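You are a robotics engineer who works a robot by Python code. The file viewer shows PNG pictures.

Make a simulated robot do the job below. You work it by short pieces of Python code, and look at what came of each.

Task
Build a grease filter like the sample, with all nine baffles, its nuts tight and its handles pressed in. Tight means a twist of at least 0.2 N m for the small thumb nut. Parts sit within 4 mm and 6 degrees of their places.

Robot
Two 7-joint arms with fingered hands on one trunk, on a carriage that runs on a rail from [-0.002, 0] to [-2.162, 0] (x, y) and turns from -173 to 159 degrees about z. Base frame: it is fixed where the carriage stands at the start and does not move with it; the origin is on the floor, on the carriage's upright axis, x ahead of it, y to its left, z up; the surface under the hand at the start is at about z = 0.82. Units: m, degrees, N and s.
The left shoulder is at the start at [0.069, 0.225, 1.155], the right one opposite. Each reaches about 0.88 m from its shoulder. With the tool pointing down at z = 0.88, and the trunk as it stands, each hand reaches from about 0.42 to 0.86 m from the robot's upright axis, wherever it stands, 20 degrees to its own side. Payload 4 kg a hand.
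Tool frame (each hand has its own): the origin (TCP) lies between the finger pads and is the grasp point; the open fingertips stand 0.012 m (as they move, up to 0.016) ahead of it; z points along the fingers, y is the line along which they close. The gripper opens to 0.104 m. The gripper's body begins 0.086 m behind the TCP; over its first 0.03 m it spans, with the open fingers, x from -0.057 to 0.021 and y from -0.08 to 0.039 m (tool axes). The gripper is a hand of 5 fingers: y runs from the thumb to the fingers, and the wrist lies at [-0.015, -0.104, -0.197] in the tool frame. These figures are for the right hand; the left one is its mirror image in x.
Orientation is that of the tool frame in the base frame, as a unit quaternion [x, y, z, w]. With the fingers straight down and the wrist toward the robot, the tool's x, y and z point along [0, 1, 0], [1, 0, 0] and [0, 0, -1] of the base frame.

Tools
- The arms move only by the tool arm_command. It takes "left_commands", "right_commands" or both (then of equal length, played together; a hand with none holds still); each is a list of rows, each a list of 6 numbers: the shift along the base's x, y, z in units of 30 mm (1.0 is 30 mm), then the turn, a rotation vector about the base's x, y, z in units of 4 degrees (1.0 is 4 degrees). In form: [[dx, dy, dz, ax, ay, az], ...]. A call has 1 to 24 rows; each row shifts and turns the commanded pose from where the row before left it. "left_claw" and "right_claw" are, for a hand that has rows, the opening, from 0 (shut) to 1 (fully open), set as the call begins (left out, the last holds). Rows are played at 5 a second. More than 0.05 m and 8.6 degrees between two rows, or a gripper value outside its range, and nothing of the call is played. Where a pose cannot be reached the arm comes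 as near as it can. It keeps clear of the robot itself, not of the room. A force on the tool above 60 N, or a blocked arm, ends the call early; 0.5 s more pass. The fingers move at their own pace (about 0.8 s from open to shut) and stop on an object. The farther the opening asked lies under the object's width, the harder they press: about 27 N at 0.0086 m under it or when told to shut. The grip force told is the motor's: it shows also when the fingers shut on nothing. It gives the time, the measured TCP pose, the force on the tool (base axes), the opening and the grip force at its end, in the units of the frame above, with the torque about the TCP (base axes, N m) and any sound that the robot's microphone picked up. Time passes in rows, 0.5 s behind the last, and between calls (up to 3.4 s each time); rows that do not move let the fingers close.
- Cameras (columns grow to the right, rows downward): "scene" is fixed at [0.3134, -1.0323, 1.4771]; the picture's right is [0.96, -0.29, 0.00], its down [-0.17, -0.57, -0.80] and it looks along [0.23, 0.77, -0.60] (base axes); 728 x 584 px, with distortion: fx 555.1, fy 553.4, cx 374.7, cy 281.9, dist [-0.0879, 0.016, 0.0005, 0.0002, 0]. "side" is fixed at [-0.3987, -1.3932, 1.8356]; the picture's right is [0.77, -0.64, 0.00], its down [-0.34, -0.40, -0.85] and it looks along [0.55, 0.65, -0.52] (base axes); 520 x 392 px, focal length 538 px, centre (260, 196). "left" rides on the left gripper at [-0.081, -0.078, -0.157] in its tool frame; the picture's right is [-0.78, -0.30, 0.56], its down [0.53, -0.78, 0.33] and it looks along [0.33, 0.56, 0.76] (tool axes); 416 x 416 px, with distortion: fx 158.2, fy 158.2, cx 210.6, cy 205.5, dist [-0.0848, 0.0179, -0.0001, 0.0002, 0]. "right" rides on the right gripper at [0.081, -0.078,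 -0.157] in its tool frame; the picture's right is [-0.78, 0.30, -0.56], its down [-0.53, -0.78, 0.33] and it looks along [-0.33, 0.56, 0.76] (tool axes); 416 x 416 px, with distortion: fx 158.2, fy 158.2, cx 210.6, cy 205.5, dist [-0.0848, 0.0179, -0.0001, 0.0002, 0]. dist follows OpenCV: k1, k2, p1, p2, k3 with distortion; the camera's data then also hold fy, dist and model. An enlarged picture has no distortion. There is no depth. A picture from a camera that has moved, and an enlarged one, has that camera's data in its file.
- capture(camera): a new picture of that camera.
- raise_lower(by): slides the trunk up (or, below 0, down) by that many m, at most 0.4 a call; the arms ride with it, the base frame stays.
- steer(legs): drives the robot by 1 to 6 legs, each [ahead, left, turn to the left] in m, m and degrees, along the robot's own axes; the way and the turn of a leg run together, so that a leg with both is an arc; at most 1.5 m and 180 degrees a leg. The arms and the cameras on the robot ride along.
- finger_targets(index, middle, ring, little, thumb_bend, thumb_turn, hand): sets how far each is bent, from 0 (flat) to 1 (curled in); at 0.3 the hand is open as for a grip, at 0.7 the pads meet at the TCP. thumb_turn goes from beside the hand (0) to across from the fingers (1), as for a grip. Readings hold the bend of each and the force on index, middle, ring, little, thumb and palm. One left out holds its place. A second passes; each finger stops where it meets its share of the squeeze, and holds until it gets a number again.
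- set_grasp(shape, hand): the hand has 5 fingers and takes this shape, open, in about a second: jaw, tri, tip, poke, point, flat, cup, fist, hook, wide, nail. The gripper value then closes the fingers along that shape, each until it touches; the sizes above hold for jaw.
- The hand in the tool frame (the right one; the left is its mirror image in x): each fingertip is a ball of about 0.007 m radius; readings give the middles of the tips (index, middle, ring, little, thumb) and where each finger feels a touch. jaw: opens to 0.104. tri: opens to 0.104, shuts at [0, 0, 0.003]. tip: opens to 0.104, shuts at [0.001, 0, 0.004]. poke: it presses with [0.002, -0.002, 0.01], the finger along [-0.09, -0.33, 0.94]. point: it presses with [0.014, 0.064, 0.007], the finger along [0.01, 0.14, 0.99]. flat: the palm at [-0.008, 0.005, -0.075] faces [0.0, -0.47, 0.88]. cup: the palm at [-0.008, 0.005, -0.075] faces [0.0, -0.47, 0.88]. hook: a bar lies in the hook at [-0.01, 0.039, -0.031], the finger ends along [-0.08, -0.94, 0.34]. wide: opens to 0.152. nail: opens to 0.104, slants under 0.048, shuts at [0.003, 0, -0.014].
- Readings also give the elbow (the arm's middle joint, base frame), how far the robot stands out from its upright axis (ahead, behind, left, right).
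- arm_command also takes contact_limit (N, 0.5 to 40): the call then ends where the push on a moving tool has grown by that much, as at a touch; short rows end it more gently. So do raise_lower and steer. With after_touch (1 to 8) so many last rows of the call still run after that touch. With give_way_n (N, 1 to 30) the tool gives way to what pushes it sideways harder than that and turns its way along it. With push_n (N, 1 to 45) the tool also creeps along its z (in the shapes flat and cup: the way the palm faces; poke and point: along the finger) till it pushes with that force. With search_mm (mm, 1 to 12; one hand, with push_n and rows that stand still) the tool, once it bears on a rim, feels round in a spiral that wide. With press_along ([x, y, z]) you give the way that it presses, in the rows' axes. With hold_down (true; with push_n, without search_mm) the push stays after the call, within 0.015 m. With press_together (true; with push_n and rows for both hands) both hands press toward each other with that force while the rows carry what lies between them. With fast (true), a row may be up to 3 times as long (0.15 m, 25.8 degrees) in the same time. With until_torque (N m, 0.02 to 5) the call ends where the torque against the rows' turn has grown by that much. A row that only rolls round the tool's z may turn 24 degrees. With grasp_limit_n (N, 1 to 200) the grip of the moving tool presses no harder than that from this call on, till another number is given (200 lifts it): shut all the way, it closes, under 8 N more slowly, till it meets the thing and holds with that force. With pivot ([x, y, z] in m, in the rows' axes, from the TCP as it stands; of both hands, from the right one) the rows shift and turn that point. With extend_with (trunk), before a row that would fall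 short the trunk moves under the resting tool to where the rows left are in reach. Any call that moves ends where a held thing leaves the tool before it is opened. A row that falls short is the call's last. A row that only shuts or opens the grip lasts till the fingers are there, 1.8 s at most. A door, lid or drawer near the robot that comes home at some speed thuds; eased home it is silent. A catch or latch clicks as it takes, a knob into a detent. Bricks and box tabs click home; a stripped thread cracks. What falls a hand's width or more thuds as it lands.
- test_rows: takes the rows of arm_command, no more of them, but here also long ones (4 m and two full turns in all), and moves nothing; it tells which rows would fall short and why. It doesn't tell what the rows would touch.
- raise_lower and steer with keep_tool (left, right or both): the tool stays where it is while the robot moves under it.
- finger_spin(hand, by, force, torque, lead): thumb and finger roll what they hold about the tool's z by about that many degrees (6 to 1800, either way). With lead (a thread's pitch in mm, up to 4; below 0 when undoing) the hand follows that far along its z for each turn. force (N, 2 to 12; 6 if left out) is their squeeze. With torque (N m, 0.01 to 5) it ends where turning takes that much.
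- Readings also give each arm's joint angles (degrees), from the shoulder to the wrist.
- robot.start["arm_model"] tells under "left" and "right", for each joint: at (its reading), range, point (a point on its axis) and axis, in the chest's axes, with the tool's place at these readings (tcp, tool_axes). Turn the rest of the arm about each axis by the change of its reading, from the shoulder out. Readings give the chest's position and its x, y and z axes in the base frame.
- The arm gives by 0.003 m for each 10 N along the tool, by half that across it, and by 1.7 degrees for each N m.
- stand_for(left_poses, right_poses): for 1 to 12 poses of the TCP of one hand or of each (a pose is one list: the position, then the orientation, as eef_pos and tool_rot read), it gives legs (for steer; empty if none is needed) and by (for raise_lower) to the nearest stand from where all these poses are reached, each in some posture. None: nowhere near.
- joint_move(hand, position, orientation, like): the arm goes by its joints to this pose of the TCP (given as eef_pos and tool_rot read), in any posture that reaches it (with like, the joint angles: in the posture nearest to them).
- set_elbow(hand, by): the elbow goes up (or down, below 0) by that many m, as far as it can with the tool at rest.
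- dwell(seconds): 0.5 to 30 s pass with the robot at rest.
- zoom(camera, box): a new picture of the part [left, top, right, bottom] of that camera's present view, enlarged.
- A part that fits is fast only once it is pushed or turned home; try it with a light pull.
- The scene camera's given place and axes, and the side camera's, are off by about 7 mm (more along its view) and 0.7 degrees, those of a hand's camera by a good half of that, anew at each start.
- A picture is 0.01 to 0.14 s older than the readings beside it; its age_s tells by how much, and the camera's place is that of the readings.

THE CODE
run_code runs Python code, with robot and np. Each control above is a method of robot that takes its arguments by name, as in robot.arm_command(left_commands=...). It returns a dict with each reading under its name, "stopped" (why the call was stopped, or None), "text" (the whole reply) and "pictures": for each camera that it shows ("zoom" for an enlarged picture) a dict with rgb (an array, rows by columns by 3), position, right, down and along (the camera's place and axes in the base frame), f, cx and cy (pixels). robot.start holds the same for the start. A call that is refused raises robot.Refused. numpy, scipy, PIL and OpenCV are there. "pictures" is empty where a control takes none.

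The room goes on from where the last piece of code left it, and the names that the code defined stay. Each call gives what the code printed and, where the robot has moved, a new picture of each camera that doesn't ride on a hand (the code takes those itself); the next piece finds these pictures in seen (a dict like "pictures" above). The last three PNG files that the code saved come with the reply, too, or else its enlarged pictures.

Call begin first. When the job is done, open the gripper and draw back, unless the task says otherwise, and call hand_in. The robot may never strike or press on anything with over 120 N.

Request:
begin()

```text
The code runs in /workdir/runs/start0.
time: 0.0
left_eef_pos: [0.6182, -0.0249, 1.1392]
left_tool_rot: [0.707, 0.707, -0.001, -0.001]
left_wrist_force: [0.1, -0.5, -0.2]
left_wrist_torque: [0.01, 0.0, 0.03]
left_gripper_width: 0.1036
left_finger_force: 0.1
left_shape: jaw
left_bend: [0.3, 0.3, 0.3, 0.3, 0.3, 0.97]
left_finger forces: [0.0, 0.0, 0.0, 0.0, 0.1, 0.0]
left_fingertips: [[-0.0062, 0.0574, 0.0029], [0.0112, 0.0595, 0.003], [0.0272, 0.0594, -0.0003], [0.0439, 0.0574, -0.0181], [-0.0008, -0.0588, 0.0021]]
left_joint angles: [92.2, 6.7, -60.1, 78.7, 50.1, -103.6, 57.7]
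left_elbow: [0.4075, 0.2483, 1.1791]
right_eef_pos: [0.4762, -0.404, 1.1472]
right_tool_rot: [0.706, 0.708, 0.001, 0.0]
right_wrist_force: [0.2, 1.0, -0.9]
right_wrist_torque: [0.0, -0.01, -0.02]
right_gripper_width: 0.1038
right_finger_force: 0.1
right_shape: jaw
right_bend: [0.3, 0.3, 0.3, 0.3, 0.3, 0.97]
right_finger forces: [0.1, 0.0, 0.1, 0.0, 0.0, 0.1]
right_fingertips: [[0.0061, 0.0582, 0.0031], [-0.0107, 0.059, 0.0041], [-0.0276, 0.0583, 0.0001], [-0.043, 0.0567, -0.0193], [-0.0004, -0.0585, 0.002]]
right_joint angles: [58.8, 66.2, -12.0, 111.1, 72.8, -108.0, 25.3]
right_elbow: [0.1975, -0.535, 1.0974]
trunk travel left (down, up): [-0.65, 0.29]
robot x, y, heading: [-0.0018, 0.0011, 0.2]
stands out: [0.696, 2.38, 0.323, 0.611]
chest position: [-0.0023, -0.0007, 1.1553]
chest axes: [[1.0, 0.0, 0.0], [0.0, 1.0, 0.0], [0.0, 0.0, 1.0]]
at 0 s; pictures: scene, side
```

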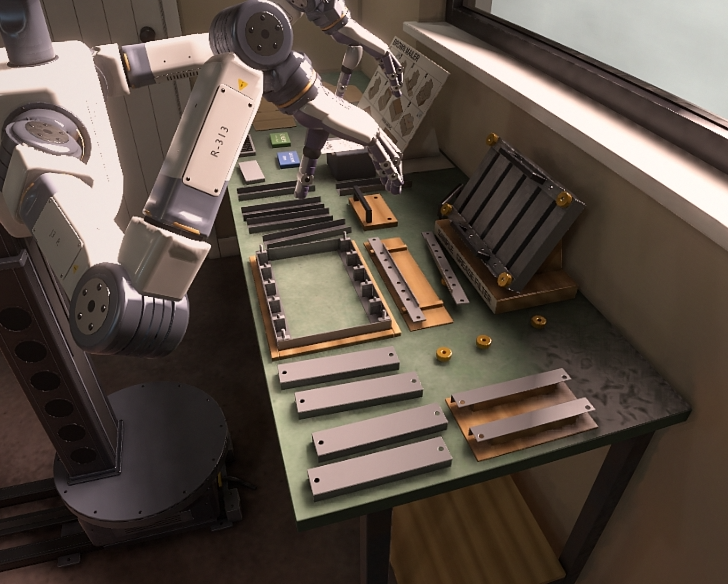

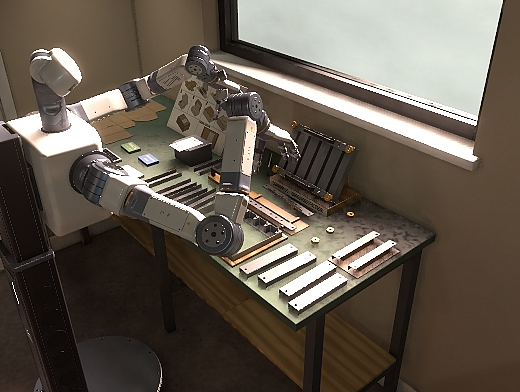

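```python
from PIL import Image
import cv2, time
def save(p,name):
    Image.fromarray(p['rgb']).save(name)
print(robot.start.keys())
r=robot.zoom(camera='scene',box=[420,120,600,320]); save(r['pictures']['zoom'],'a.png'); print(r['text'])
r=robot.zoom(camera='scene',box=[230,200,480,380]); save(r['pictures']['zoom'],'b.png')
r=robot.zoom(camera='scene',box=[220,120,420,260]); save(r['pictures']['zoom'],'c.png')
print({k:v for k,v in r['pictures']['zoom'].items() if k!='rgb'}, r['pictures']['zoom']['rgb'].shape)
```

```text
dict_keys(['stopped', 'text', 'time', 'left_eef_pos', 'left_tool_rot', 'left_wrist_force', 'left_wrist_torque', 'left_gripper_width', 'left_finger_force', 'left_shape', 'left_bend', 'left_finger forces', 'left_fingertips', 'left_joint angles', 'left_elbow', 'right_eef_pos', 'right_tool_rot', 'right_wrist_force', 'right_wrist_torque', 'right_gripper_width', 'right_finger_force', 'right_shape', 'right_bend', 'right_finger forces', 'right_fingertips', 'right_joint angles', 'right_elbow', 'trunk travel left (down, up)', 'robot x, y, heading', 'stands out', 'chest position', 'chest axes', 'pictures', 'arm_model'])
2.84 times; it has an f, cx and cy of its own
{'position': array([ 0.3134, -1.0323,  1.4771]), 'right': array([ 0.9563, -0.2923,  0.    ]), 'down': array([-0.175 , -0.5728, -0.8008]), 'along': array([ 0.2341,  0.7659, -0.5989]), 'f': 1993.5, 'cx': 563.9, 'cy': 626.1, 'age_s': 0.023} (581, 728, 3)
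at 0 s; pictures: a.png, b.png, c.png
```

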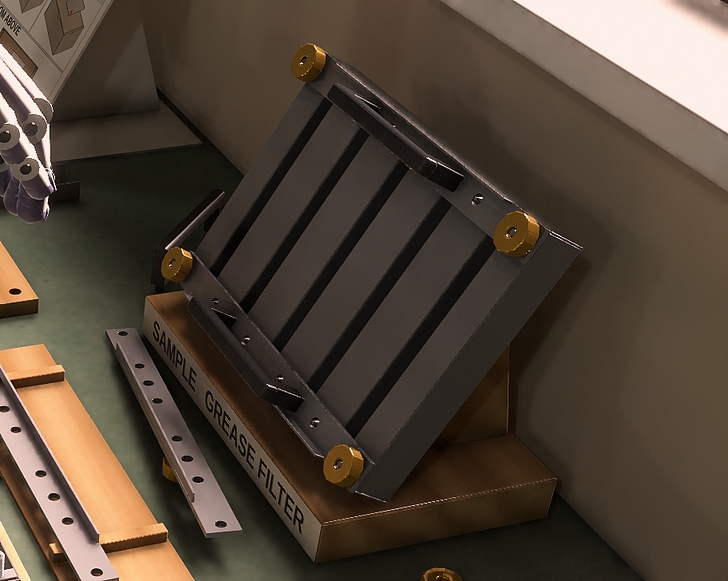

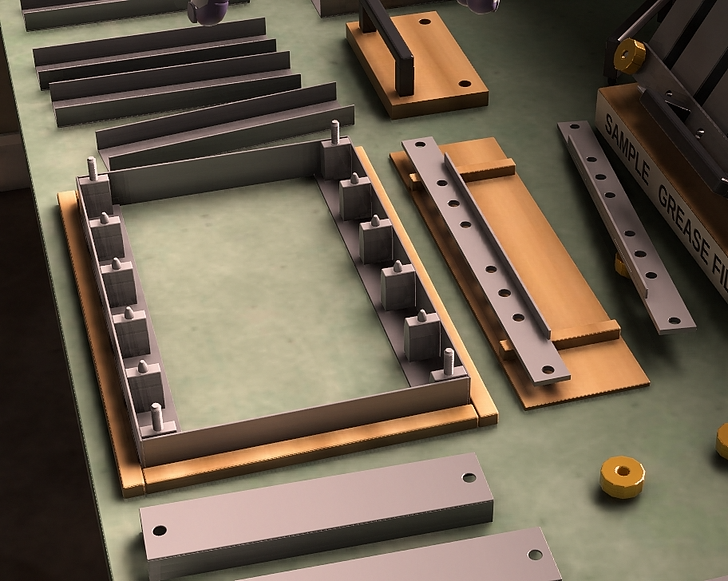

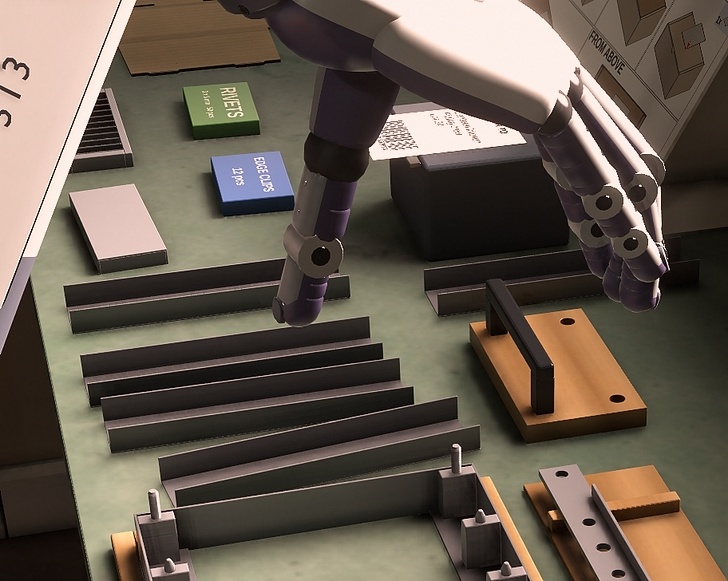

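```python
r=robot.zoom(camera='scene',box=[260,300,620,520]); save(r['pictures']['zoom'],'a.png'); print(r['text'])
r=robot.capture(camera='left'); save(r['pictures']['left'],'b.png');print({k:v for k,v in r['pictures']['left'].items() if k!='rgb'})
r=robot.capture(camera='right'); save(r['pictures']['right'],'c.png')
print(robot.start['arm_model'])
```

```text
1.97 times; it has an f, cx and cy of its own
{'position': array([ 0.5407, -0.1065,  1.2972]), 'right': array([-0.2962, -0.7753, -0.5577]), 'down': array([-0.7766,  0.5354, -0.3318]), 'along': array([ 0.5559,  0.3349, -0.7608]), 'f': 158.2, 'cx': 210.6, 'cy': 205.5, 'fy': 158.2, 'dist': array([-0.0848,  0.0179, -0.0001,  0.0002,  0.    ]), 'model': 'radial', 'age_s': 0.024}
{'left': {'at': [92.2, 6.67, -60.11, 78.72, 50.06, -103.56, 57.73], 'range': [[-66.0, 170.0], [-23.0, 147.0], [-147.0, 147.0], [2.0, 144.0], [-164.0, 164.0], [-115.0, 115.0], [-172.0, 172.0]], 'point': [[0.07, 0.155, 0.0], [0.07, 0.225, 0.0], [0.1712, 0.2368, 0.0039], [0.4091, 0.2473, 0.023], [0.4563, 0.1688, 0.0729], [0.5159, -0.01, 0.1816], [0.549, -0.01, 0.1377]], 'axis': [[0.0, -1.0, 0.0], [-0.0384, 0.0, 0.9993], [-0.9925, -0.1162, -0.0381], [0.0911, -0.4949, -0.8642], [-0.2742, 0.8218, -0.4995], [-0.6755, -0.5343, -0.5082], [-0.6011, -0.0001, 0.7991]], 'slides': [False, False, False, False, False, False, False], 'tcp': [0.6202, -0.025, -0.0157], 'tool_axes': [[-0.0004, 1.0, -0.0002], [1.0, 0.0004, -0.0008], [-0.0008, -0.0002, -1.0]]}, 'right': {'at': [58.81, 66.18, -12.05, 111.08, 72.75, -107.98, 25.35], 'range': [[-66.0, 170.0], [-23.0, 147.0], [-147.0, 147.0], [2.0, 144.0], [-164.0, 164.0], [-115.0, 115.0], [-172.0, 172.0]], 'point': [[0.07, -0.155, 0.0], [0.07, -0.225, 0.0], [0.1052, -0.3183, -0.0213], [0.2008, -0.5344, -0.0563], [0.2634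, -0.5091, 0.0232], [0.3723, -0.4204, 0.1894], [0.4054, -0.4203, 0.1455]], 'axis': [[0.0, -1.0, 0.0], [-0.5179, 0.0, -0.8555], [0.3454, -0.9148, -0.2091], [-0.6573, -0.3949, 0.6419], [0.5007, 0.4077, 0.7636], [0.343, -0.9034, 0.2574], [0.6013, 0.0007, -0.799]], 'slides': [False, False, False, False, False, False, False], 'tcp': [0.4766, -0.4052, -0.0079], 'tool_axes': [[-0.0011, 1.0, 0.0001], [1.0, 0.0011, -0.0006], [-0.0006, 0.0001, -1.0]]}}
at 0 s; pictures: a.png, b.png, c.png
```

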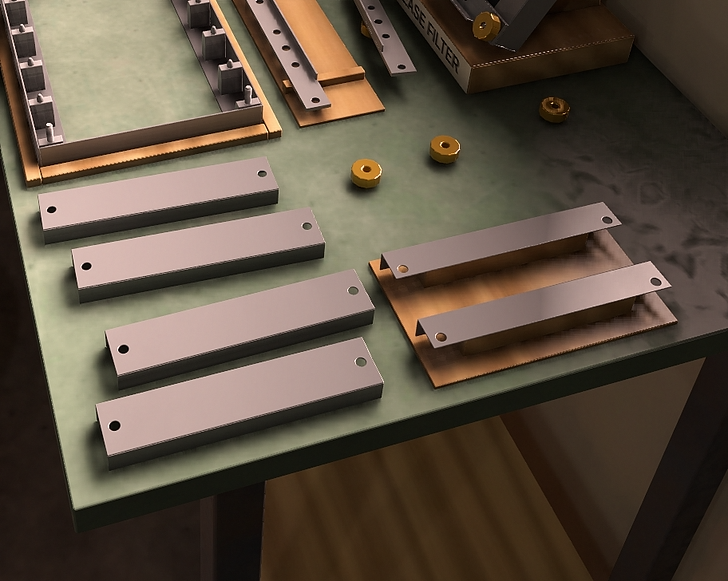

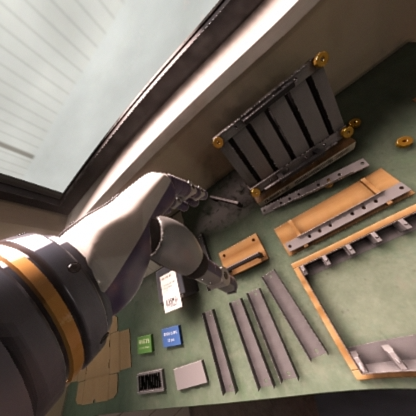

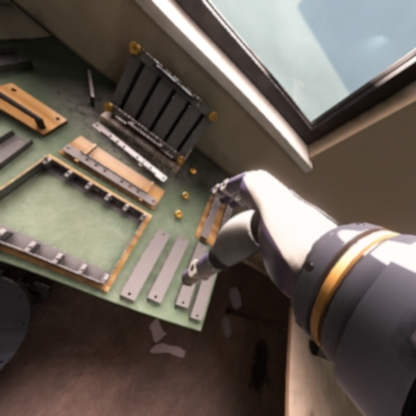

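```python
def Z(cam,box,name=None):
    r=robot.zoom(camera=cam,box=box); p=r['pictures']['zoom']
    if name: save(p,name)
    return p
p=Z('scene',[430,190,550,300],'a.png')
p=Z('scene',[470,125,590,230],'b.png')
p=Z('side',[260,115,370,215],'c.png')
```

```text
at 0 s; pictures: a.png, b.png, c.png
```

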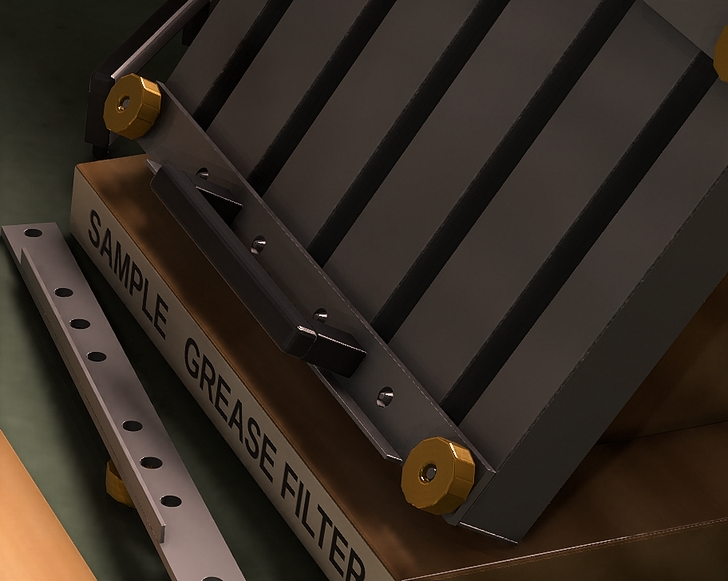

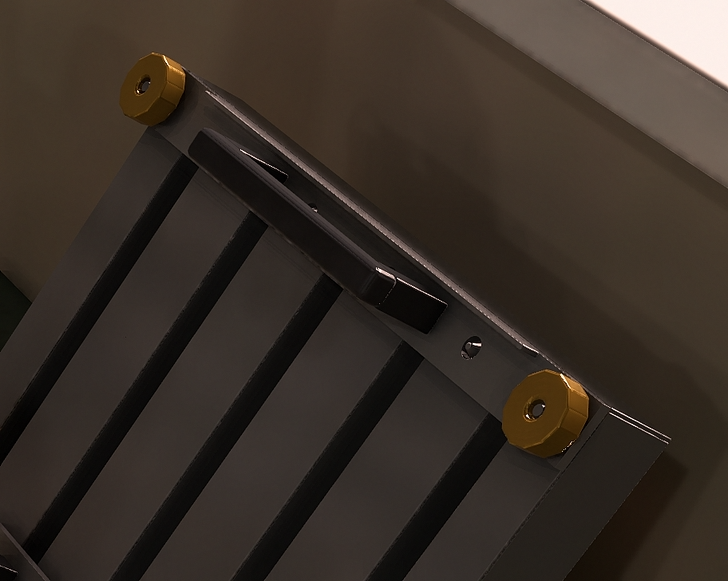

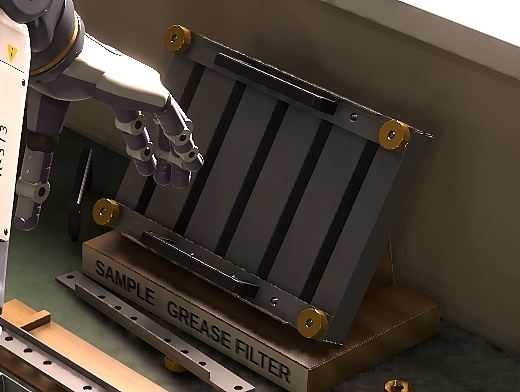

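```python
p=Z('scene',[245,225,365,310],'a.png')
p=Z('scene',[255,280,405,365],'b.png')
p=Z('scene',[355,220,480,335],'c.png')
```

```text
at 0 s; pictures: a.png, b.png, c.png
```

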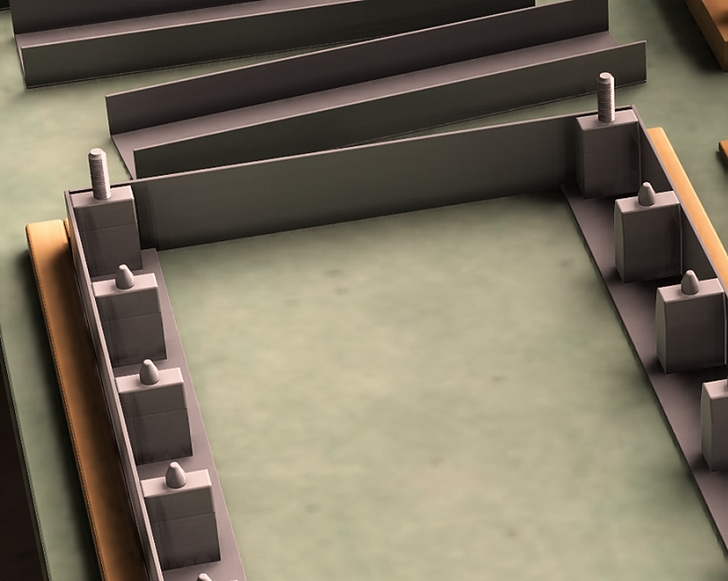

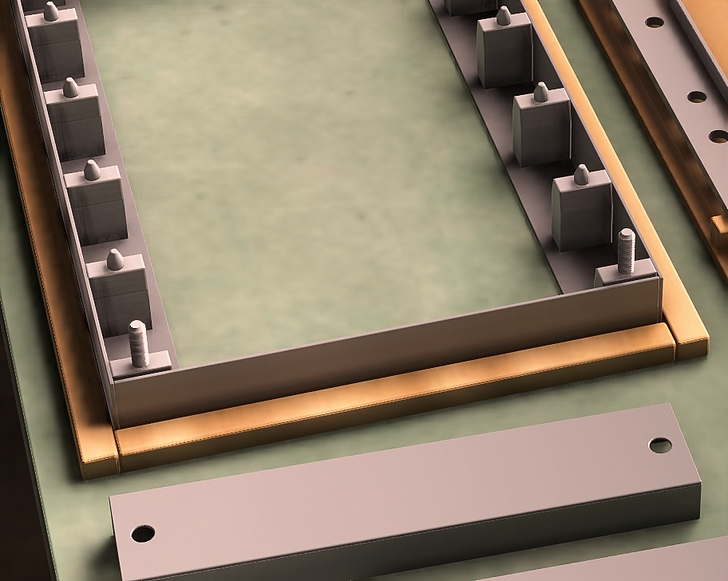

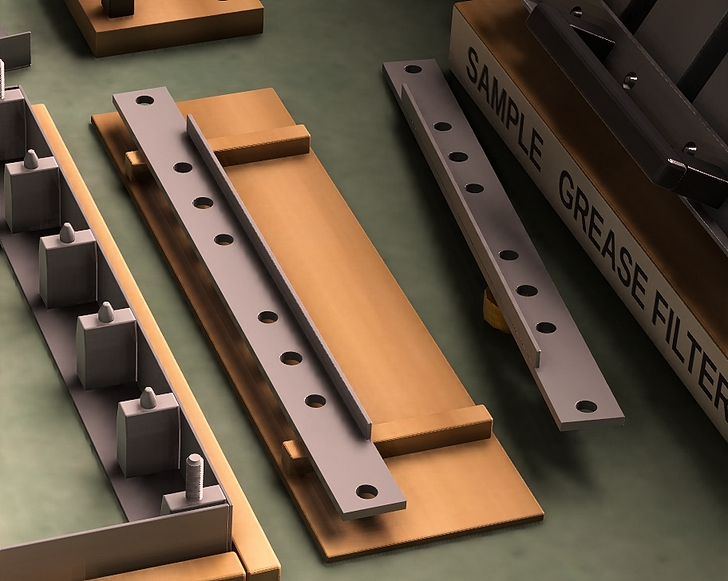

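```python
from scipy.spatial.transform import Rotation as Rot
np.set_printoptions(precision=4,suppress=True,linewidth=160)
def camR(p): 
    M=np.array([p['right'],p['down'],p['along']],float).T
    U,S,Vt=np.linalg.svd(M); return U@Vt
def ray(p,u,v):
    if 'dist' in p and p.get('dist') is not None:
        K=np.array([[p['f'],0,p['cx']],[0,p.get('fy',p['f']),p['cy']],[0,0,1]])
        xy=cv2.undistortPointsIter(np.array([[[u,v]]],float),K,np.array(p['dist'],float),None,None,(3,50,1e-9))[0,0]
        d=np.array([xy[0],xy[1],1])
    else:
        d=np.array([(u-p['cx'])/p['f'],(v-p['cy'])/p['f'],1])
    d=camR(p)@d
    return np.array(p['position'],float),d/np.linalg.norm(d)
def onz(p,u,v,z):
    o,d=ray(p,u,v); return o+d*(z-o[2])/d[2]
def proj(p,X):
    X=np.atleast_2d(X); c=(X-np.array(p['position']))@camR(p)
    x=c[:,0]/c[:,2]; y=c[:,1]/c[:,2]
    if 'dist' in p and p.get('dist') is not None:
        k1,k2,p1,p2,k3=p['dist']; r2=x*x+y*y; s=1+k1*r2+k2*r2*r2+k3*r2**3
        x,y=x*s+2*p1*x*y+p2*(r2+2*x*x), y*s+p1*(r2+2*y*y)+2*p2*x*y
    return np.c_[p['f']*x+p['cx'],p.get('fy',p['f'])*y+p['cy']]
def tri(rays):
    A=np.zeros((3,3));b=np.zeros(3)
    for o,d in rays:
        M=np.eye(3)-np.outer(d,d);A+=M;b+=M@o
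    X=np.linalg.solve(A,b)
    return X,[np.linalg.norm(np.cross(X-o,d)) for o,d in rays]
S0=robot.start['pictures']['scene']; D0=robot.start['pictures']['side']
for n,(u,v,z) in dict(stNL=(262,243,.87),stFL=(345,232,.87),stNR=(281,331,.87),stFR=(382,312,.87),nut1=(444,352,.83),nut2=(484,340,.83),nut3=(539,320,.83),
  cap1a=(285,372,.835),cap1b=(391,355,.835),cap4a=(317,480,.835),cap4b=(441,448,.835),ang1a=(460,403,.84),ang1b=(561,378,.84),ang2a=(479,437,.84),ang2b=(587,409,.84),
  tblc=(298,521,.82),tblc2=(690,411,.82),bar1a=(376,240,.835),bar1b=(419,317,.835),bar2a=(428,234,.835),bar2b=(462,301,.835),low1=(240,195,.82),low1b=(315,190,.82),low5=(338,190,.82),h1=(360,205,.86),h2=(452,200,.85)).items():
    print(n,onz(S0,u,v,z))
p=Z('scene',[400,160,490,240],'a.png')
p=Z('left',[170,150,290,270],'b.png')
p=Z('right',[60,50,180,170],'c.png')
```

```text
stNL [ 0.371  -0.0631  0.87  ]
stFL [ 0.5424 -0.0718  0.87  ]
stNR [ 0.3646 -0.3399  0.87  ]
stFR [ 0.5375 -0.3417  0.87  ]
nut1 [ 0.6196 -0.4259  0.83  ]
nut2 [ 0.6967 -0.4189  0.83  ]
nut3 [ 0.815  -0.4005  0.83  ]
cap1a [ 0.3576 -0.3992  0.835 ]
cap1b [ 0.5312 -0.4115  0.835 ]
cap4a [ 0.364  -0.6068  0.835 ]
cap4b [ 0.5395 -0.607   0.835 ]
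ang1a [ 0.5956 -0.5436  0.84  ]
ang1b [ 0.7684 -0.5448  0.84  ]
ang2a [ 0.5959 -0.6091  0.84  ]
ang2b [ 0.7716 -0.6121  0.84  ]
tblc [ 0.329  -0.6487  0.82  ]
tblc2 [ 0.9385 -0.6536  0.82  ]
bar1a [ 0.6111 -0.0677  0.835 ]
bar1b [ 0.6092 -0.3344  0.835 ]
bar2a [ 0.7272 -0.0774  0.835 ]
bar2b [ 0.7015 -0.315   0.835 ]
low1 [0.3523 0.2591 0.82  ]
low1b [0.5393 0.2283 0.82  ]
low5 [0.5955 0.2108 0.82  ]
h1 [0.6085 0.0481 0.86  ]
h2 [0.8279 0.0262 0.85  ]
at 0 s; pictures: a.png, b.png, c.png
```

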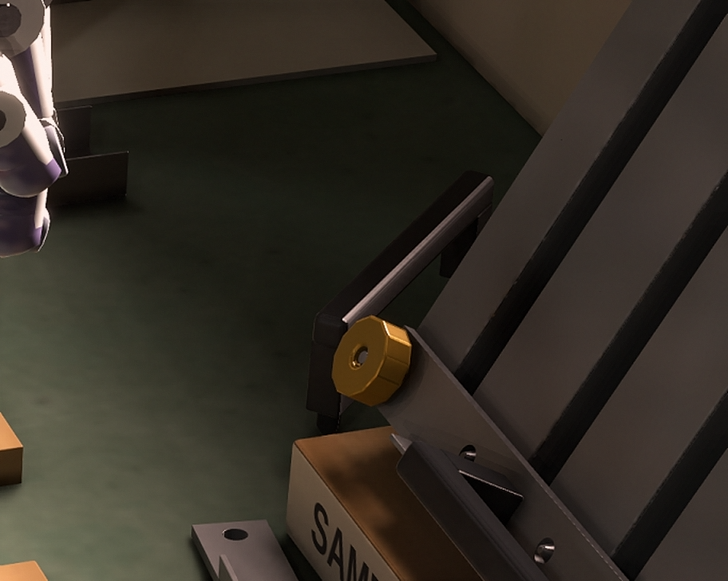

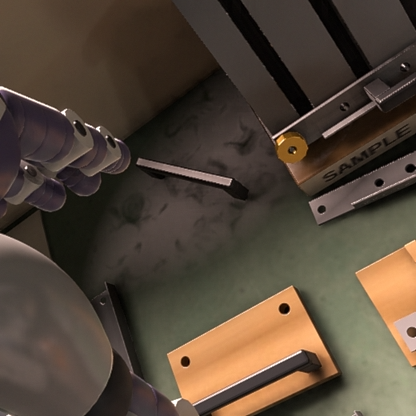

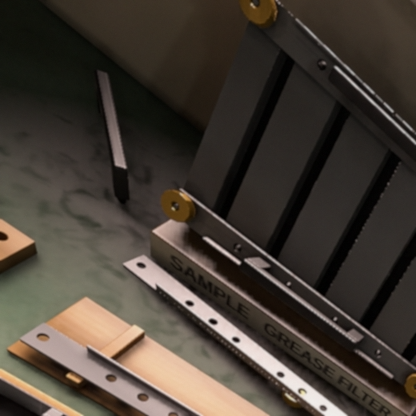

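```python
import pickle
st=dict(robot.start)
def upd(r):
    global st
    for k,v in r.items():
        if k!='pictures': st[k]=v
    return r
def P(h): return np.array(st[h+'_eef_pos'],float)
def RR(h): return Rot.from_quat(st[h+'_tool_rot'])
R0=Rot.from_matrix(np.array([[0,1,0],[1,0,0],[0,0,-1]],float).T)
def Ry(yaw,tilt=None):
    R=Rot.from_euler('z',yaw,degrees=True)*R0
    if tilt is not None: R=R*Rot.from_rotvec(np.radians(tilt))
    return R
def show(h,r=None):
    e=(RR(h)*R0.inv()).as_euler('zyx',degrees=True)
    print(h,'t',st['time'],'p',P(h),'ypr',np.round(e,1),'F',st[h+'_wrist_force'],'T',st[h+'_wrist_torque'],'w',st[h+'_gripper_width'],'gf',st[h+'_finger_force'],'ff',st[h+'_finger forces'],'stop',st['stopped'])
def mkrows(h,p=None,R=None,step=0.03,astep=6,n=None,p0=None,Rs=None):
    p0=P(h) if p0 is None else p0; Rs=RR(h) if Rs is None else Rs
    d=np.zeros(3) if p is None else np.array(p,float)-p0
    rv=np.zeros(3) if R is None else np.degrees((R*Rs.inv()).as_rotvec())
    if n is None: n=int(max(1,np.ceil(np.linalg.norm(d)/step),np.ceil(np.linalg.norm(rv)/astep)))
    return [list(map(float,np.r_[d/n/0.03,rv/n/4]))]*n
def cmd(h,rows,claw=None,**kw):
    a={h+'_commands':rows}
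    if claw is not None: a[h+'_claw']=float(claw)
    return upd(robot.arm_command(**a,**kw))
def test(h,p=None,R=None,**kw):
    r=robot.test_rows(**{h+'_commands':mkrows(h,p,R,n=8)}); print(r['text']); return r
def go(h,p=None,R=None,step=0.03,astep=6,claw=None,v=True,**kw):
    rows=mkrows(h,p,R,step,astep)
    for i in range(0,len(rows),24):
        r=cmd(h,rows[i:i+24],claw,**kw)
        if r['stopped']: break
    if v: show(h)
    return r
def mosaic(cam,k=3,box=None):
    # returns an undistorted high-res picture of the camera built from zoom tiles
    W,H={'scene':(728,584),'side':(520,392)}.get(cam,(416,416))
    box=box or [0,0,W,H]
    tw,th=W/k,H/k
    nx=int(np.ceil((box[2]-box[0])/(tw*0.85)-0.15)); ny=int(np.ceil((box[3]-box[1])/(th*0.85)-0.15))
    xs=np.linspace(box[0],box[2]-tw,nx) if nx>1 else [(box[0]+box[2]-tw)/2]
    ys=np.linspace(box[1],box[3]-th,ny) if ny>1 else [(box[1]+box[3]-th)/2]
    T=[]
    for y in ys:
        for x in xs:
            x=min(max(x,0),W-tw);y=min(max(y,0),H-th)
            T.append(Z(cam,[float(x),float(y),float(x+tw),float(y+th)]))
    return T
t0=time.time()
T=mosaic('scene',4,[220,150,620,520])
print(len(T),time.time()-t0)
for t in T: print(t['f'],t['cx'],t['cy'],t['rgb'].shape)
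```

```text
9 9.38416838645935
2177.5 617.2 525.4 (581, 728, 3)
2181.4 183.7 525.3 (581, 728, 3)
2154.2 -245.8 525.3 (581, 728, 3)
2178.8 617.2 79.0 (581, 728, 3)
2184.1 183.5 78.8 (581, 728, 3)
2158.1 -246.5 78.9 (581, 728, 3)
2126.4 614.0 -354.7 (581, 728, 3)
2133.9 185.7 -356.3 (581, 728, 3)
2094.4 -234.1 -349.7 (581, 728, 3)
at 0 s; pictures: 023_zoom.png, 024_zoom.png, 025_zoom.png
```

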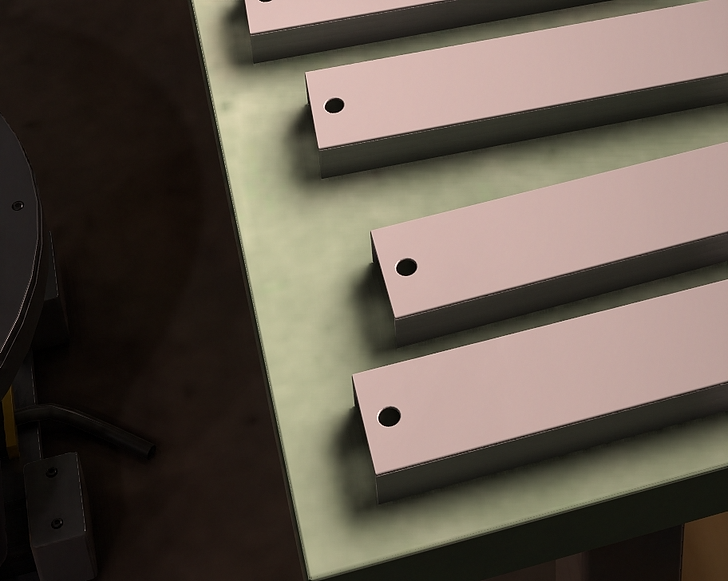

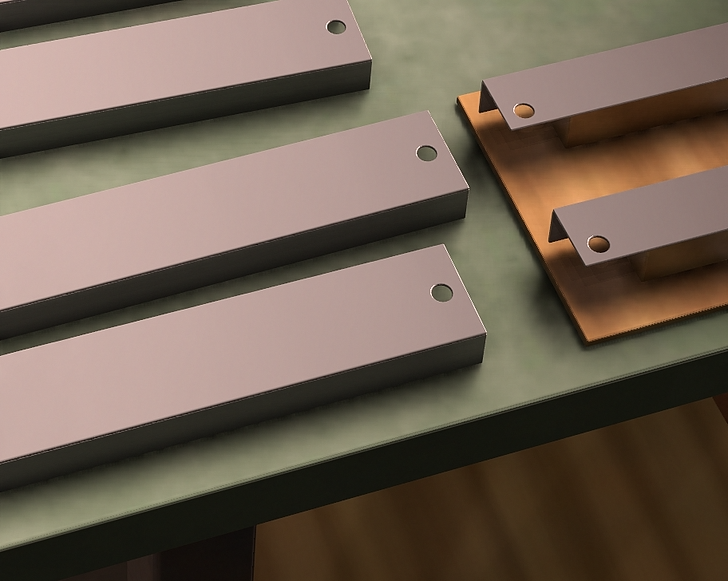

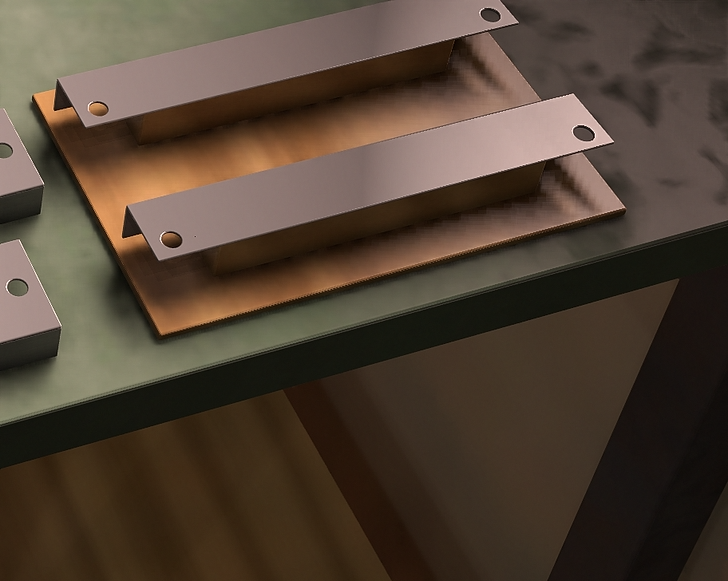

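```python
from scipy import ndimage as ndi, optimize as opt
def rect(p,c,half,res,z=None,ax=None):
    # top view: image x = -base y ... keep simple: col = base x, row = -base y
    hx,hy=(half,half) if np.isscalar(half) else half
    xs=np.arange(-hx,hx+1e-9,res); ys=np.arange(hy,-hy-1e-9,-res)
    gx,gy=np.meshgrid(xs,ys)
    if ax is None: X=np.c_[c[0]+gx.ravel(),c[1]+gy.ravel(),np.full(gx.size,c[2])]
    else: X=np.array(c)+np.outer(gx.ravel(),ax[0])+np.outer(gy.ravel(),ax[1])
    uv=proj(p,X).reshape(*gx.shape,2).astype(np.float32)
    return cv2.remap(p['rgb'],uv[...,0],uv[...,1],cv2.INTER_CUBIC)
def findcirc(p,c,r0=0.0035,search=0.008,rr=0.0008,res=0.0001):
    half=search+r0+0.002
    im=rect(p,c,half,res); f=np.sqrt(im.astype(np.float32)+4)
    f=ndi.gaussian_filter(f,(2,2,0))
    gy,gx=np.gradient(f,axis=(0,1))
    n=im.shape[0]; m=(n-1)/2
    th=np.linspace(0,2*np.pi,48,endpoint=False); cs,sn=np.cos(th),np.sin(th)
    def score(cx,cy,r):
        cx=np.atleast_1d(cx)[:,None];cy=np.atleast_1d(cy)[:,None]
        xx=cx+r*cs;yy=cy+r*sn; s=0
        for ch in range(3):
            a=ndi.map_coordinates(gx[...,ch],[yy,xx],order=1);b=ndi.map_coordinates(gy[...,ch],[yy,xx],order=1)
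            s=s+(a*cs+b*sn)**2
        return (s**0.25).mean(1)
    g=np.arange(-search/res,search/res+1,3)+m; CX,CY=[a.ravel() for a in np.meshgrid(g,g)]
    best=(-1,)
    for r in np.arange(r0-rr,r0+rr+1e-9,0.0003)/res:
        s=score(CX,CY,r); i=s.argmax()
        if s[i]>best[0]: best=(s[i],CX[i],CY[i],r)
    o=opt.minimize(lambda v:-score(v[0],v[1],v[2])[0],best[1:],method='Nelder-Mead',options=dict(xatol=0.02,initial_simplex=np.array(best[1:])+np.r_[np.zeros((1,3)),np.eye(3)*1.5]))
    cx,cy,r=o.x
    X=np.array([c[0]-half+cx*res,c[1]+half-cy*res,c[2]])
    vis=im.copy(); cv2.circle(vis,(int(cx*16),int(cy*16)),int(r*16),(255,0,0),1,cv2.LINE_AA,4)
    return X,r*res,-o.fun,vis
def sheet(ims,name,cols=6,sz=160,labels=None):
    ims=[cv2.resize(i,(sz,sz),interpolation=cv2.INTER_AREA) for i in ims]
    if labels:
        for i,l in zip(ims,labels): cv2.putText(i,str(l),(2,12),0,0.45,(255,255,0),1)
    while len(ims)%cols: ims.append(np.zeros((sz,sz,3),np.uint8))
    Image.fromarray(np.vstack([np.hstack(ims[i:i+cols]) for i in range(0,len(ims),cols)])).save(name)
SZ={'scene':(728,584),'side':(520,392),'left':(416,416),'right':(416,416)}
def zat(cam,full,X,k=6):
    W,H=SZ[cam]; u,v=proj(full,X)[0]; w,h=W/k,H/k
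    l=min(max(u-w/2,0),W-w); t=min(max(v-h/2,0),H-h)
    return Z(cam,[float(l),float(t),float(l+w),float(t+h)])
def best_tile(T,X):
    b=None
    for t in T:
        u,v=proj(t,X)[0]; h,w=t['rgb'].shape[:2]; m=min(u,v,w-u,h-v)
        if b is None or m>b[0]: b=(m,t)
    return b
px=dict(c1a=(285.2,371.7,.836),c1b=(389.5,354.5,.836),c2a=(302.5,400,.836),c2b=(412,380.5,.836),c3a=(321,441,.836),c3b=(435,412,.836),c4a=(317,479,.836),c4b=(438.5,447.5,.836),
 a1a=(460,402.5,.842),a1b=(560.5,378.5,.842),a2a=(478.5,436.5,.842),a2b=(584.5,409,.842),b1a=(378,239.5,.833),b1b=(418.5,317,.833),b2a=(429,233,.833),b2b=(462,300.5,.833))
FE={};ims=[]
for n,(u,v,z) in px.items():
    X=onz(S0,u,v,z); m,t=best_tile(T,X)
    X2,r,s,vis=findcirc(t,X); FE[n]=X2; ims.append(vis); print(n,X2,round(r*1e3,2),round(s,2),int(m))
sheet(ims,'a.png',labels=list(px))
```

```text
c1a [ 0.3562 -0.4008  0.836 ] 3.68 1.62 146
c1b [ 0.5312 -0.4114  0.836 ] 3.76 1.3 215
c2a [ 0.3718 -0.4673  0.836 ] 3.69 1.64 101
c2b [ 0.5466 -0.4777  0.836 ] 3.8 1.25 111
c3a [ 0.3823 -0.5497  0.836 ] 3.7 1.65 261
c3b [ 0.5571 -0.5485  0.836 ] 3.8 1.25 148
c4a [ 0.3635 -0.6076  0.836 ] 3.71 1.65 169
c4b [ 0.5384 -0.6087  0.836 ] 3.81 1.26 287
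a1a [ 0.5985 -0.5447  0.842 ] 3.75 1.18 111
a1b [ 0.7731 -0.5462  0.842 ] 3.92 1.37 120
a2a [ 0.5985 -0.6098  0.842 ] 3.74 1.42 161
a2b [ 0.7731 -0.611   0.842 ] 3.96 1.5 139
b1a [ 0.6083 -0.062   0.833 ] 3.75 1.2 196
b1b [ 0.6084 -0.3328  0.833 ] 3.81 1.43 217
b2a [ 0.7281 -0.072   0.833 ] 3.39 0.96 248
b2b [ 0.7031 -0.311   0.833 ] 3.67 1.24 152
at 0 s; pictures: a.png
```

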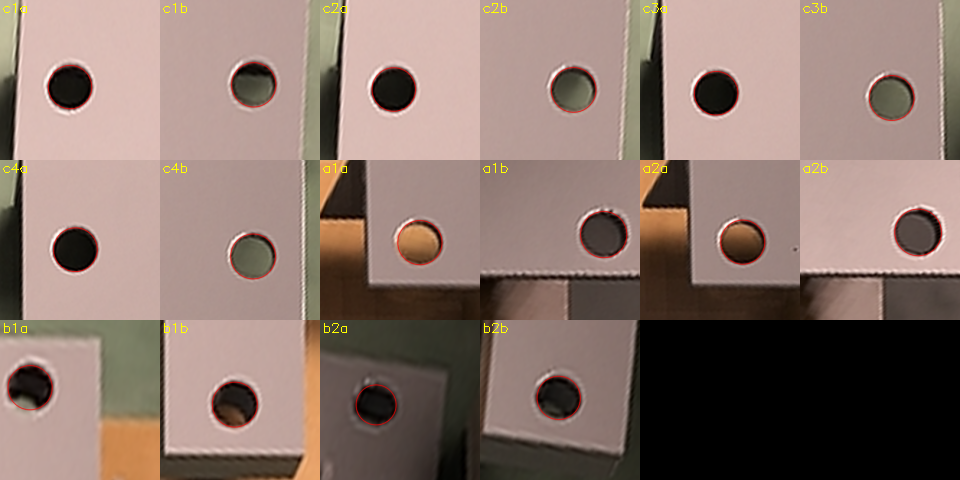

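```python
OBS=[]  # (cam, tcp pos, tcp rot, cam pos, cam R, name, ray dir)
def addobs(cam,p,name,X,view):
    o=np.array(p['position'],float); d=X-o; d/=np.linalg.norm(d)
    OBS.append(dict(cam=cam,o=o,R=camR(p),name=name,dc=camR(p).T@d,view=view))
for n in FE: addobs('scene',T[0],n,FE[n],'S')
def survey(cam,names,view,search=0.008,k=5,fn='a.png',thr=0.0):
    full=robot.capture(camera=cam)['pictures'][cam]; W,H=SZ[cam]
    tiles=[];ims=[];lab=[];res={}
    for n in names:
        X=FE[n]; c=(X-full['position'])@camR(full)
        if c[2]<0.02 or np.hypot(c[0],c[1])/c[2]>1.6: continue
        u,v=proj(full,X)[0]
        if not(12<u<W-12 and 12<v<H-12): continue
        ok=False
        if tiles:
            m,t=best_tile(tiles,X); ok=m>0.016*t['f']/c[2]
        if not ok: t=zat(cam,full,X,k); tiles.append(t)
        X2,r,s,vis=findcirc(t,X,search=search); res[n]=(t,X2,r,s); ims.append(vis); lab.append('%s %.2f %.1f'%(n,s,r*1e3))
        print(n,np.round((X2-X)*1e3,1)[:2],round(r*1e3,2),round(s,2),end=' | ')
    print()
    sheet(ims+[full['rgb']],fn,cols=8,sz=130,labels=lab)
    return res,full
test('left',[0.5,0.2,1.14],Ry(-45))
for p,y in [([0.5,-0.62,1.0],0),([0.55,-0.5,1.0],90),([0.65,-0.45,1.0],45),([0.45,-0.3,1.0],90),([0.45,-0.2,0.88],90),([0.45,-0.6,0.85],90),([0.68,-0.6,0.85],90),([0.68,-0.6,0.85],0)]:
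    print(p,y); test('right',p,Ry(y))
```

```text
every row is in reach
left fingertips at the last pose, as now bent (base frame): [[0.537, 0.155, 1.137], [0.55, 0.166, 1.136], [0.563, 0.177, 1.14], [0.571, 0.19, 1.159], [0.459, 0.241, 1.138]]
[0.5, -0.62, 1.0] 0
every row is in reach
right fingertips at the last pose, as now bent (base frame): [[0.557, -0.615, 0.997], [0.558, -0.632, 0.996], [0.558, -0.649, 1.0], [0.556, -0.664, 1.019], [0.44, -0.621, 0.998]]
[0.55, -0.5, 1.0] 90
every row is in reach
right fingertips at the last pose, as now bent (base frame): [[0.543, -0.443, 0.997], [0.56, -0.442, 0.996], [0.577, -0.442, 1.0], [0.592, -0.444, 1.019], [0.549, -0.56, 0.998]]
[0.65, -0.45, 1.0] 45
every row is in reach
right fingertips at the last pose, as now bent (base frame): [[0.686, -0.406, 0.997], [0.698, -0.417, 0.996], [0.71, -0.429, 1.0], [0.72, -0.441, 1.019], [0.607, -0.492, 0.998]]
[0.45, -0.3, 1.0] 90
every row is in reach
right fingertips at the last pose, as now bent (base frame): [[0.443, -0.243, 0.997], [0.46, -0.242, 0.996], [0.477, -0.242, 1.0], [0.492, -0.244, 1.019], [0.449, -0.36, 0.998]]
[0.45, -0.2, 0.88] 90
every row is in reach
right fingertips at the last pose, as now bent (base frame): [[0.443, -0.143, 0.877], [0.46, -0.142, 0.876], [0.477, -0.142, 0.88], [0.492, -0.144, 0.899], [0.449, -0.26, 0.878]]
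[0.45, -0.6, 0.85] 90
every row is in reach
right fingertips at the last pose, as now bent (base frame): [[0.443, -0.543, 0.846], [0.46, -0.542, 0.845], [0.477, -0.542, 0.849], [0.492, -0.544, 0.868], [0.449, -0.66, 0.848]]
[0.68, -0.6, 0.85] 90
right hand would fall short: row 6, 7, 8 (row 6: the arm is stretched; short by 0.022 m and 5.0 degrees; no clear posture reaches the last pose from here; with extend_with the robot looks for a place from which the rows are in reach)
right fingertips at the last pose, as now bent (base frame): [[0.673, -0.543, 0.846], [0.69, -0.542, 0.845], [0.707, -0.542, 0.849], [0.722, -0.544, 0.868], [0.679, -0.66, 0.848]]
[0.68, -0.6, 0.85] 0
every row is in reach
right fingertips at the last pose, as now bent (base frame): [[0.737, -0.595, 0.846], [0.738, -0.612, 0.845], [0.738, -0.629, 0.849], [0.736, -0.644, 0.868], [0.62, -0.601, 0.848]]
at 0 s; pictures: scene, side
```

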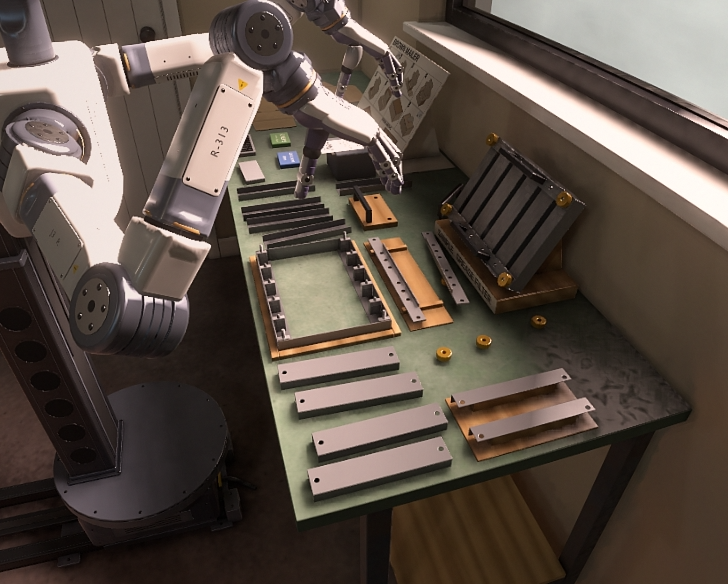

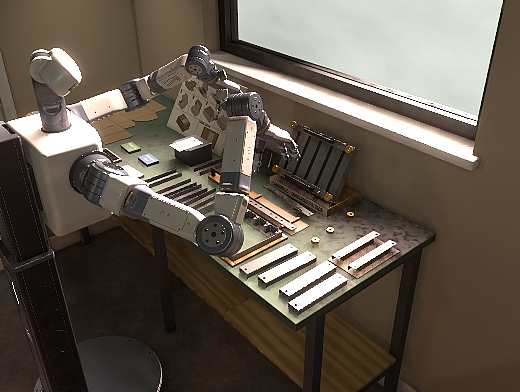

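```python
ALL=list(FE)
rL0,fL0=survey('left',ALL,'L0',search=0.012,fn='a.png',k=6)
rR0,fR0=survey('right',ALL,'R0',search=0.012,fn='b.png',k=6)
```

```text
b1a [ 13.5 -12.7] 3.87 1.2 | b1b [-2.2 12.2] 4.2 0.63 | b2a [ 3.6 -6. ] 2.49 0.5 | b2b [6.6 4.7] 3.0 0.55 | 
c1a [7.5 1.9] 2.85 0.55 | c1b [11.6 12.3] 2.62 0.21 | c2a [ 12.8 -12.4] 3.53 0.78 | c2b [12.1 -8.4] 3.12 0.2 | c3a [6.1 7.2] 3.59 0.5 | c3b [-1.7 10.9] 2.27 0.21 | c4a [6.5 8.4] 3.7 0.51 | c4b [2.3 9.1] 2.33 0.29 | a1a [6.6 7.6] 2.74 0.47 | a1b [ 3.8 12.2] 2.43 0.38 | a2a [-3.5 12.2] 4.26 0.19 | a2b [ 4.2 10.1] 2.59 0.34 | b1a [-9.6 -8.6] 1.84 0.63 | b1b [3.9 7.7] 2.58 0.42 | b2a [ 2.7 -7.3] 2.08 0.53 | b2b [10.4 11.5] 0.56 0.63 |
at 0 s; pictures: a.png, b.png
```

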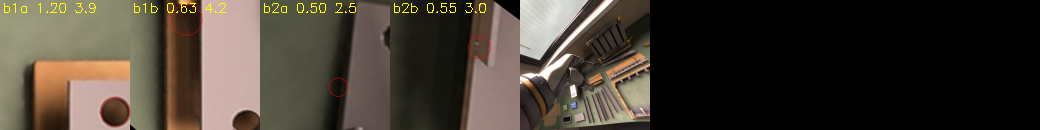

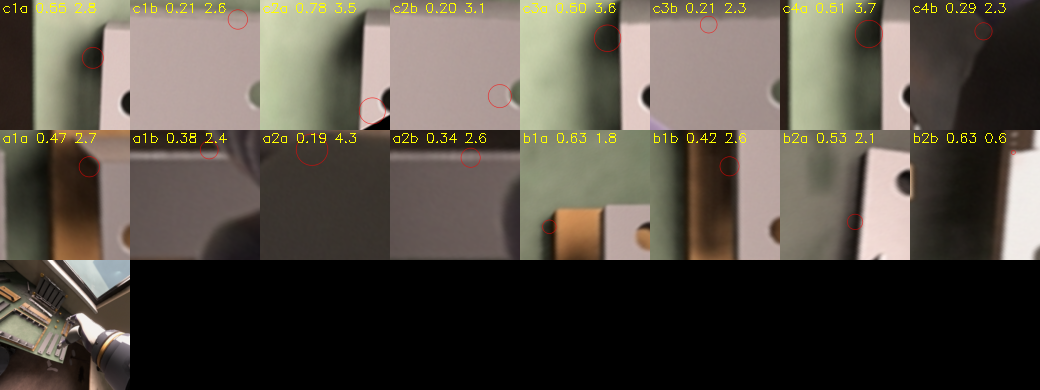

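```python
for n in FE: FE[n]=FE[n]+[0.017,-0.010,0]
FE['b2b']+=[0.0,0.01,0]; FE['b2a']+=[0,0.01,0]
rL0,fL0=survey('left',ALL,'L0',search=0.010,fn='a.png',k=6)
rR0,fR0=survey('right',ALL,'R0',search=0.010,fn='b.png',k=6)
```

```text
b1a [-3.3 -2.7] 3.92 1.21 | b1b [-2.9 -6.2] 3.92 1.26 | b2a [2.7 7.2] 3.64 1.05 | b2b [-10.    8.8] 3.0 0.52 | 
c1a [ 1.7 -0.3] 3.34 1.25 | c1b [1.5 2.2] 3.75 0.65 | c2a [1.7 0.5] 3.27 1.19 | c2b [1.7 2.7] 3.67 0.65 | c3a [1.8 1.3] 3.17 1.09 | c3b [2.1 2.9] 3.58 0.68 | c4a [2.  1.6] 3.14 1.08 | c4b [ 7.7 -9.5] 3.25 0.29 | a1a [ 2.2 -1.4] 3.58 0.68 | a1b [2.4 3.1] 3.07 0.41 | a2a [0.8 6.4] 2.69 0.12 | a2b [-5.3 -5.1] 3.34 0.31 | b1a [ 0.5 -1.3] 3.71 0.84 | b1b [1.5 0.4] 3.57 0.92 | b2a [0.3 3.2] 3.21 1.01 | b2b [-4.5 11.8] -0.0 0.76 |
at 0 s; pictures: a.png, b.png
```

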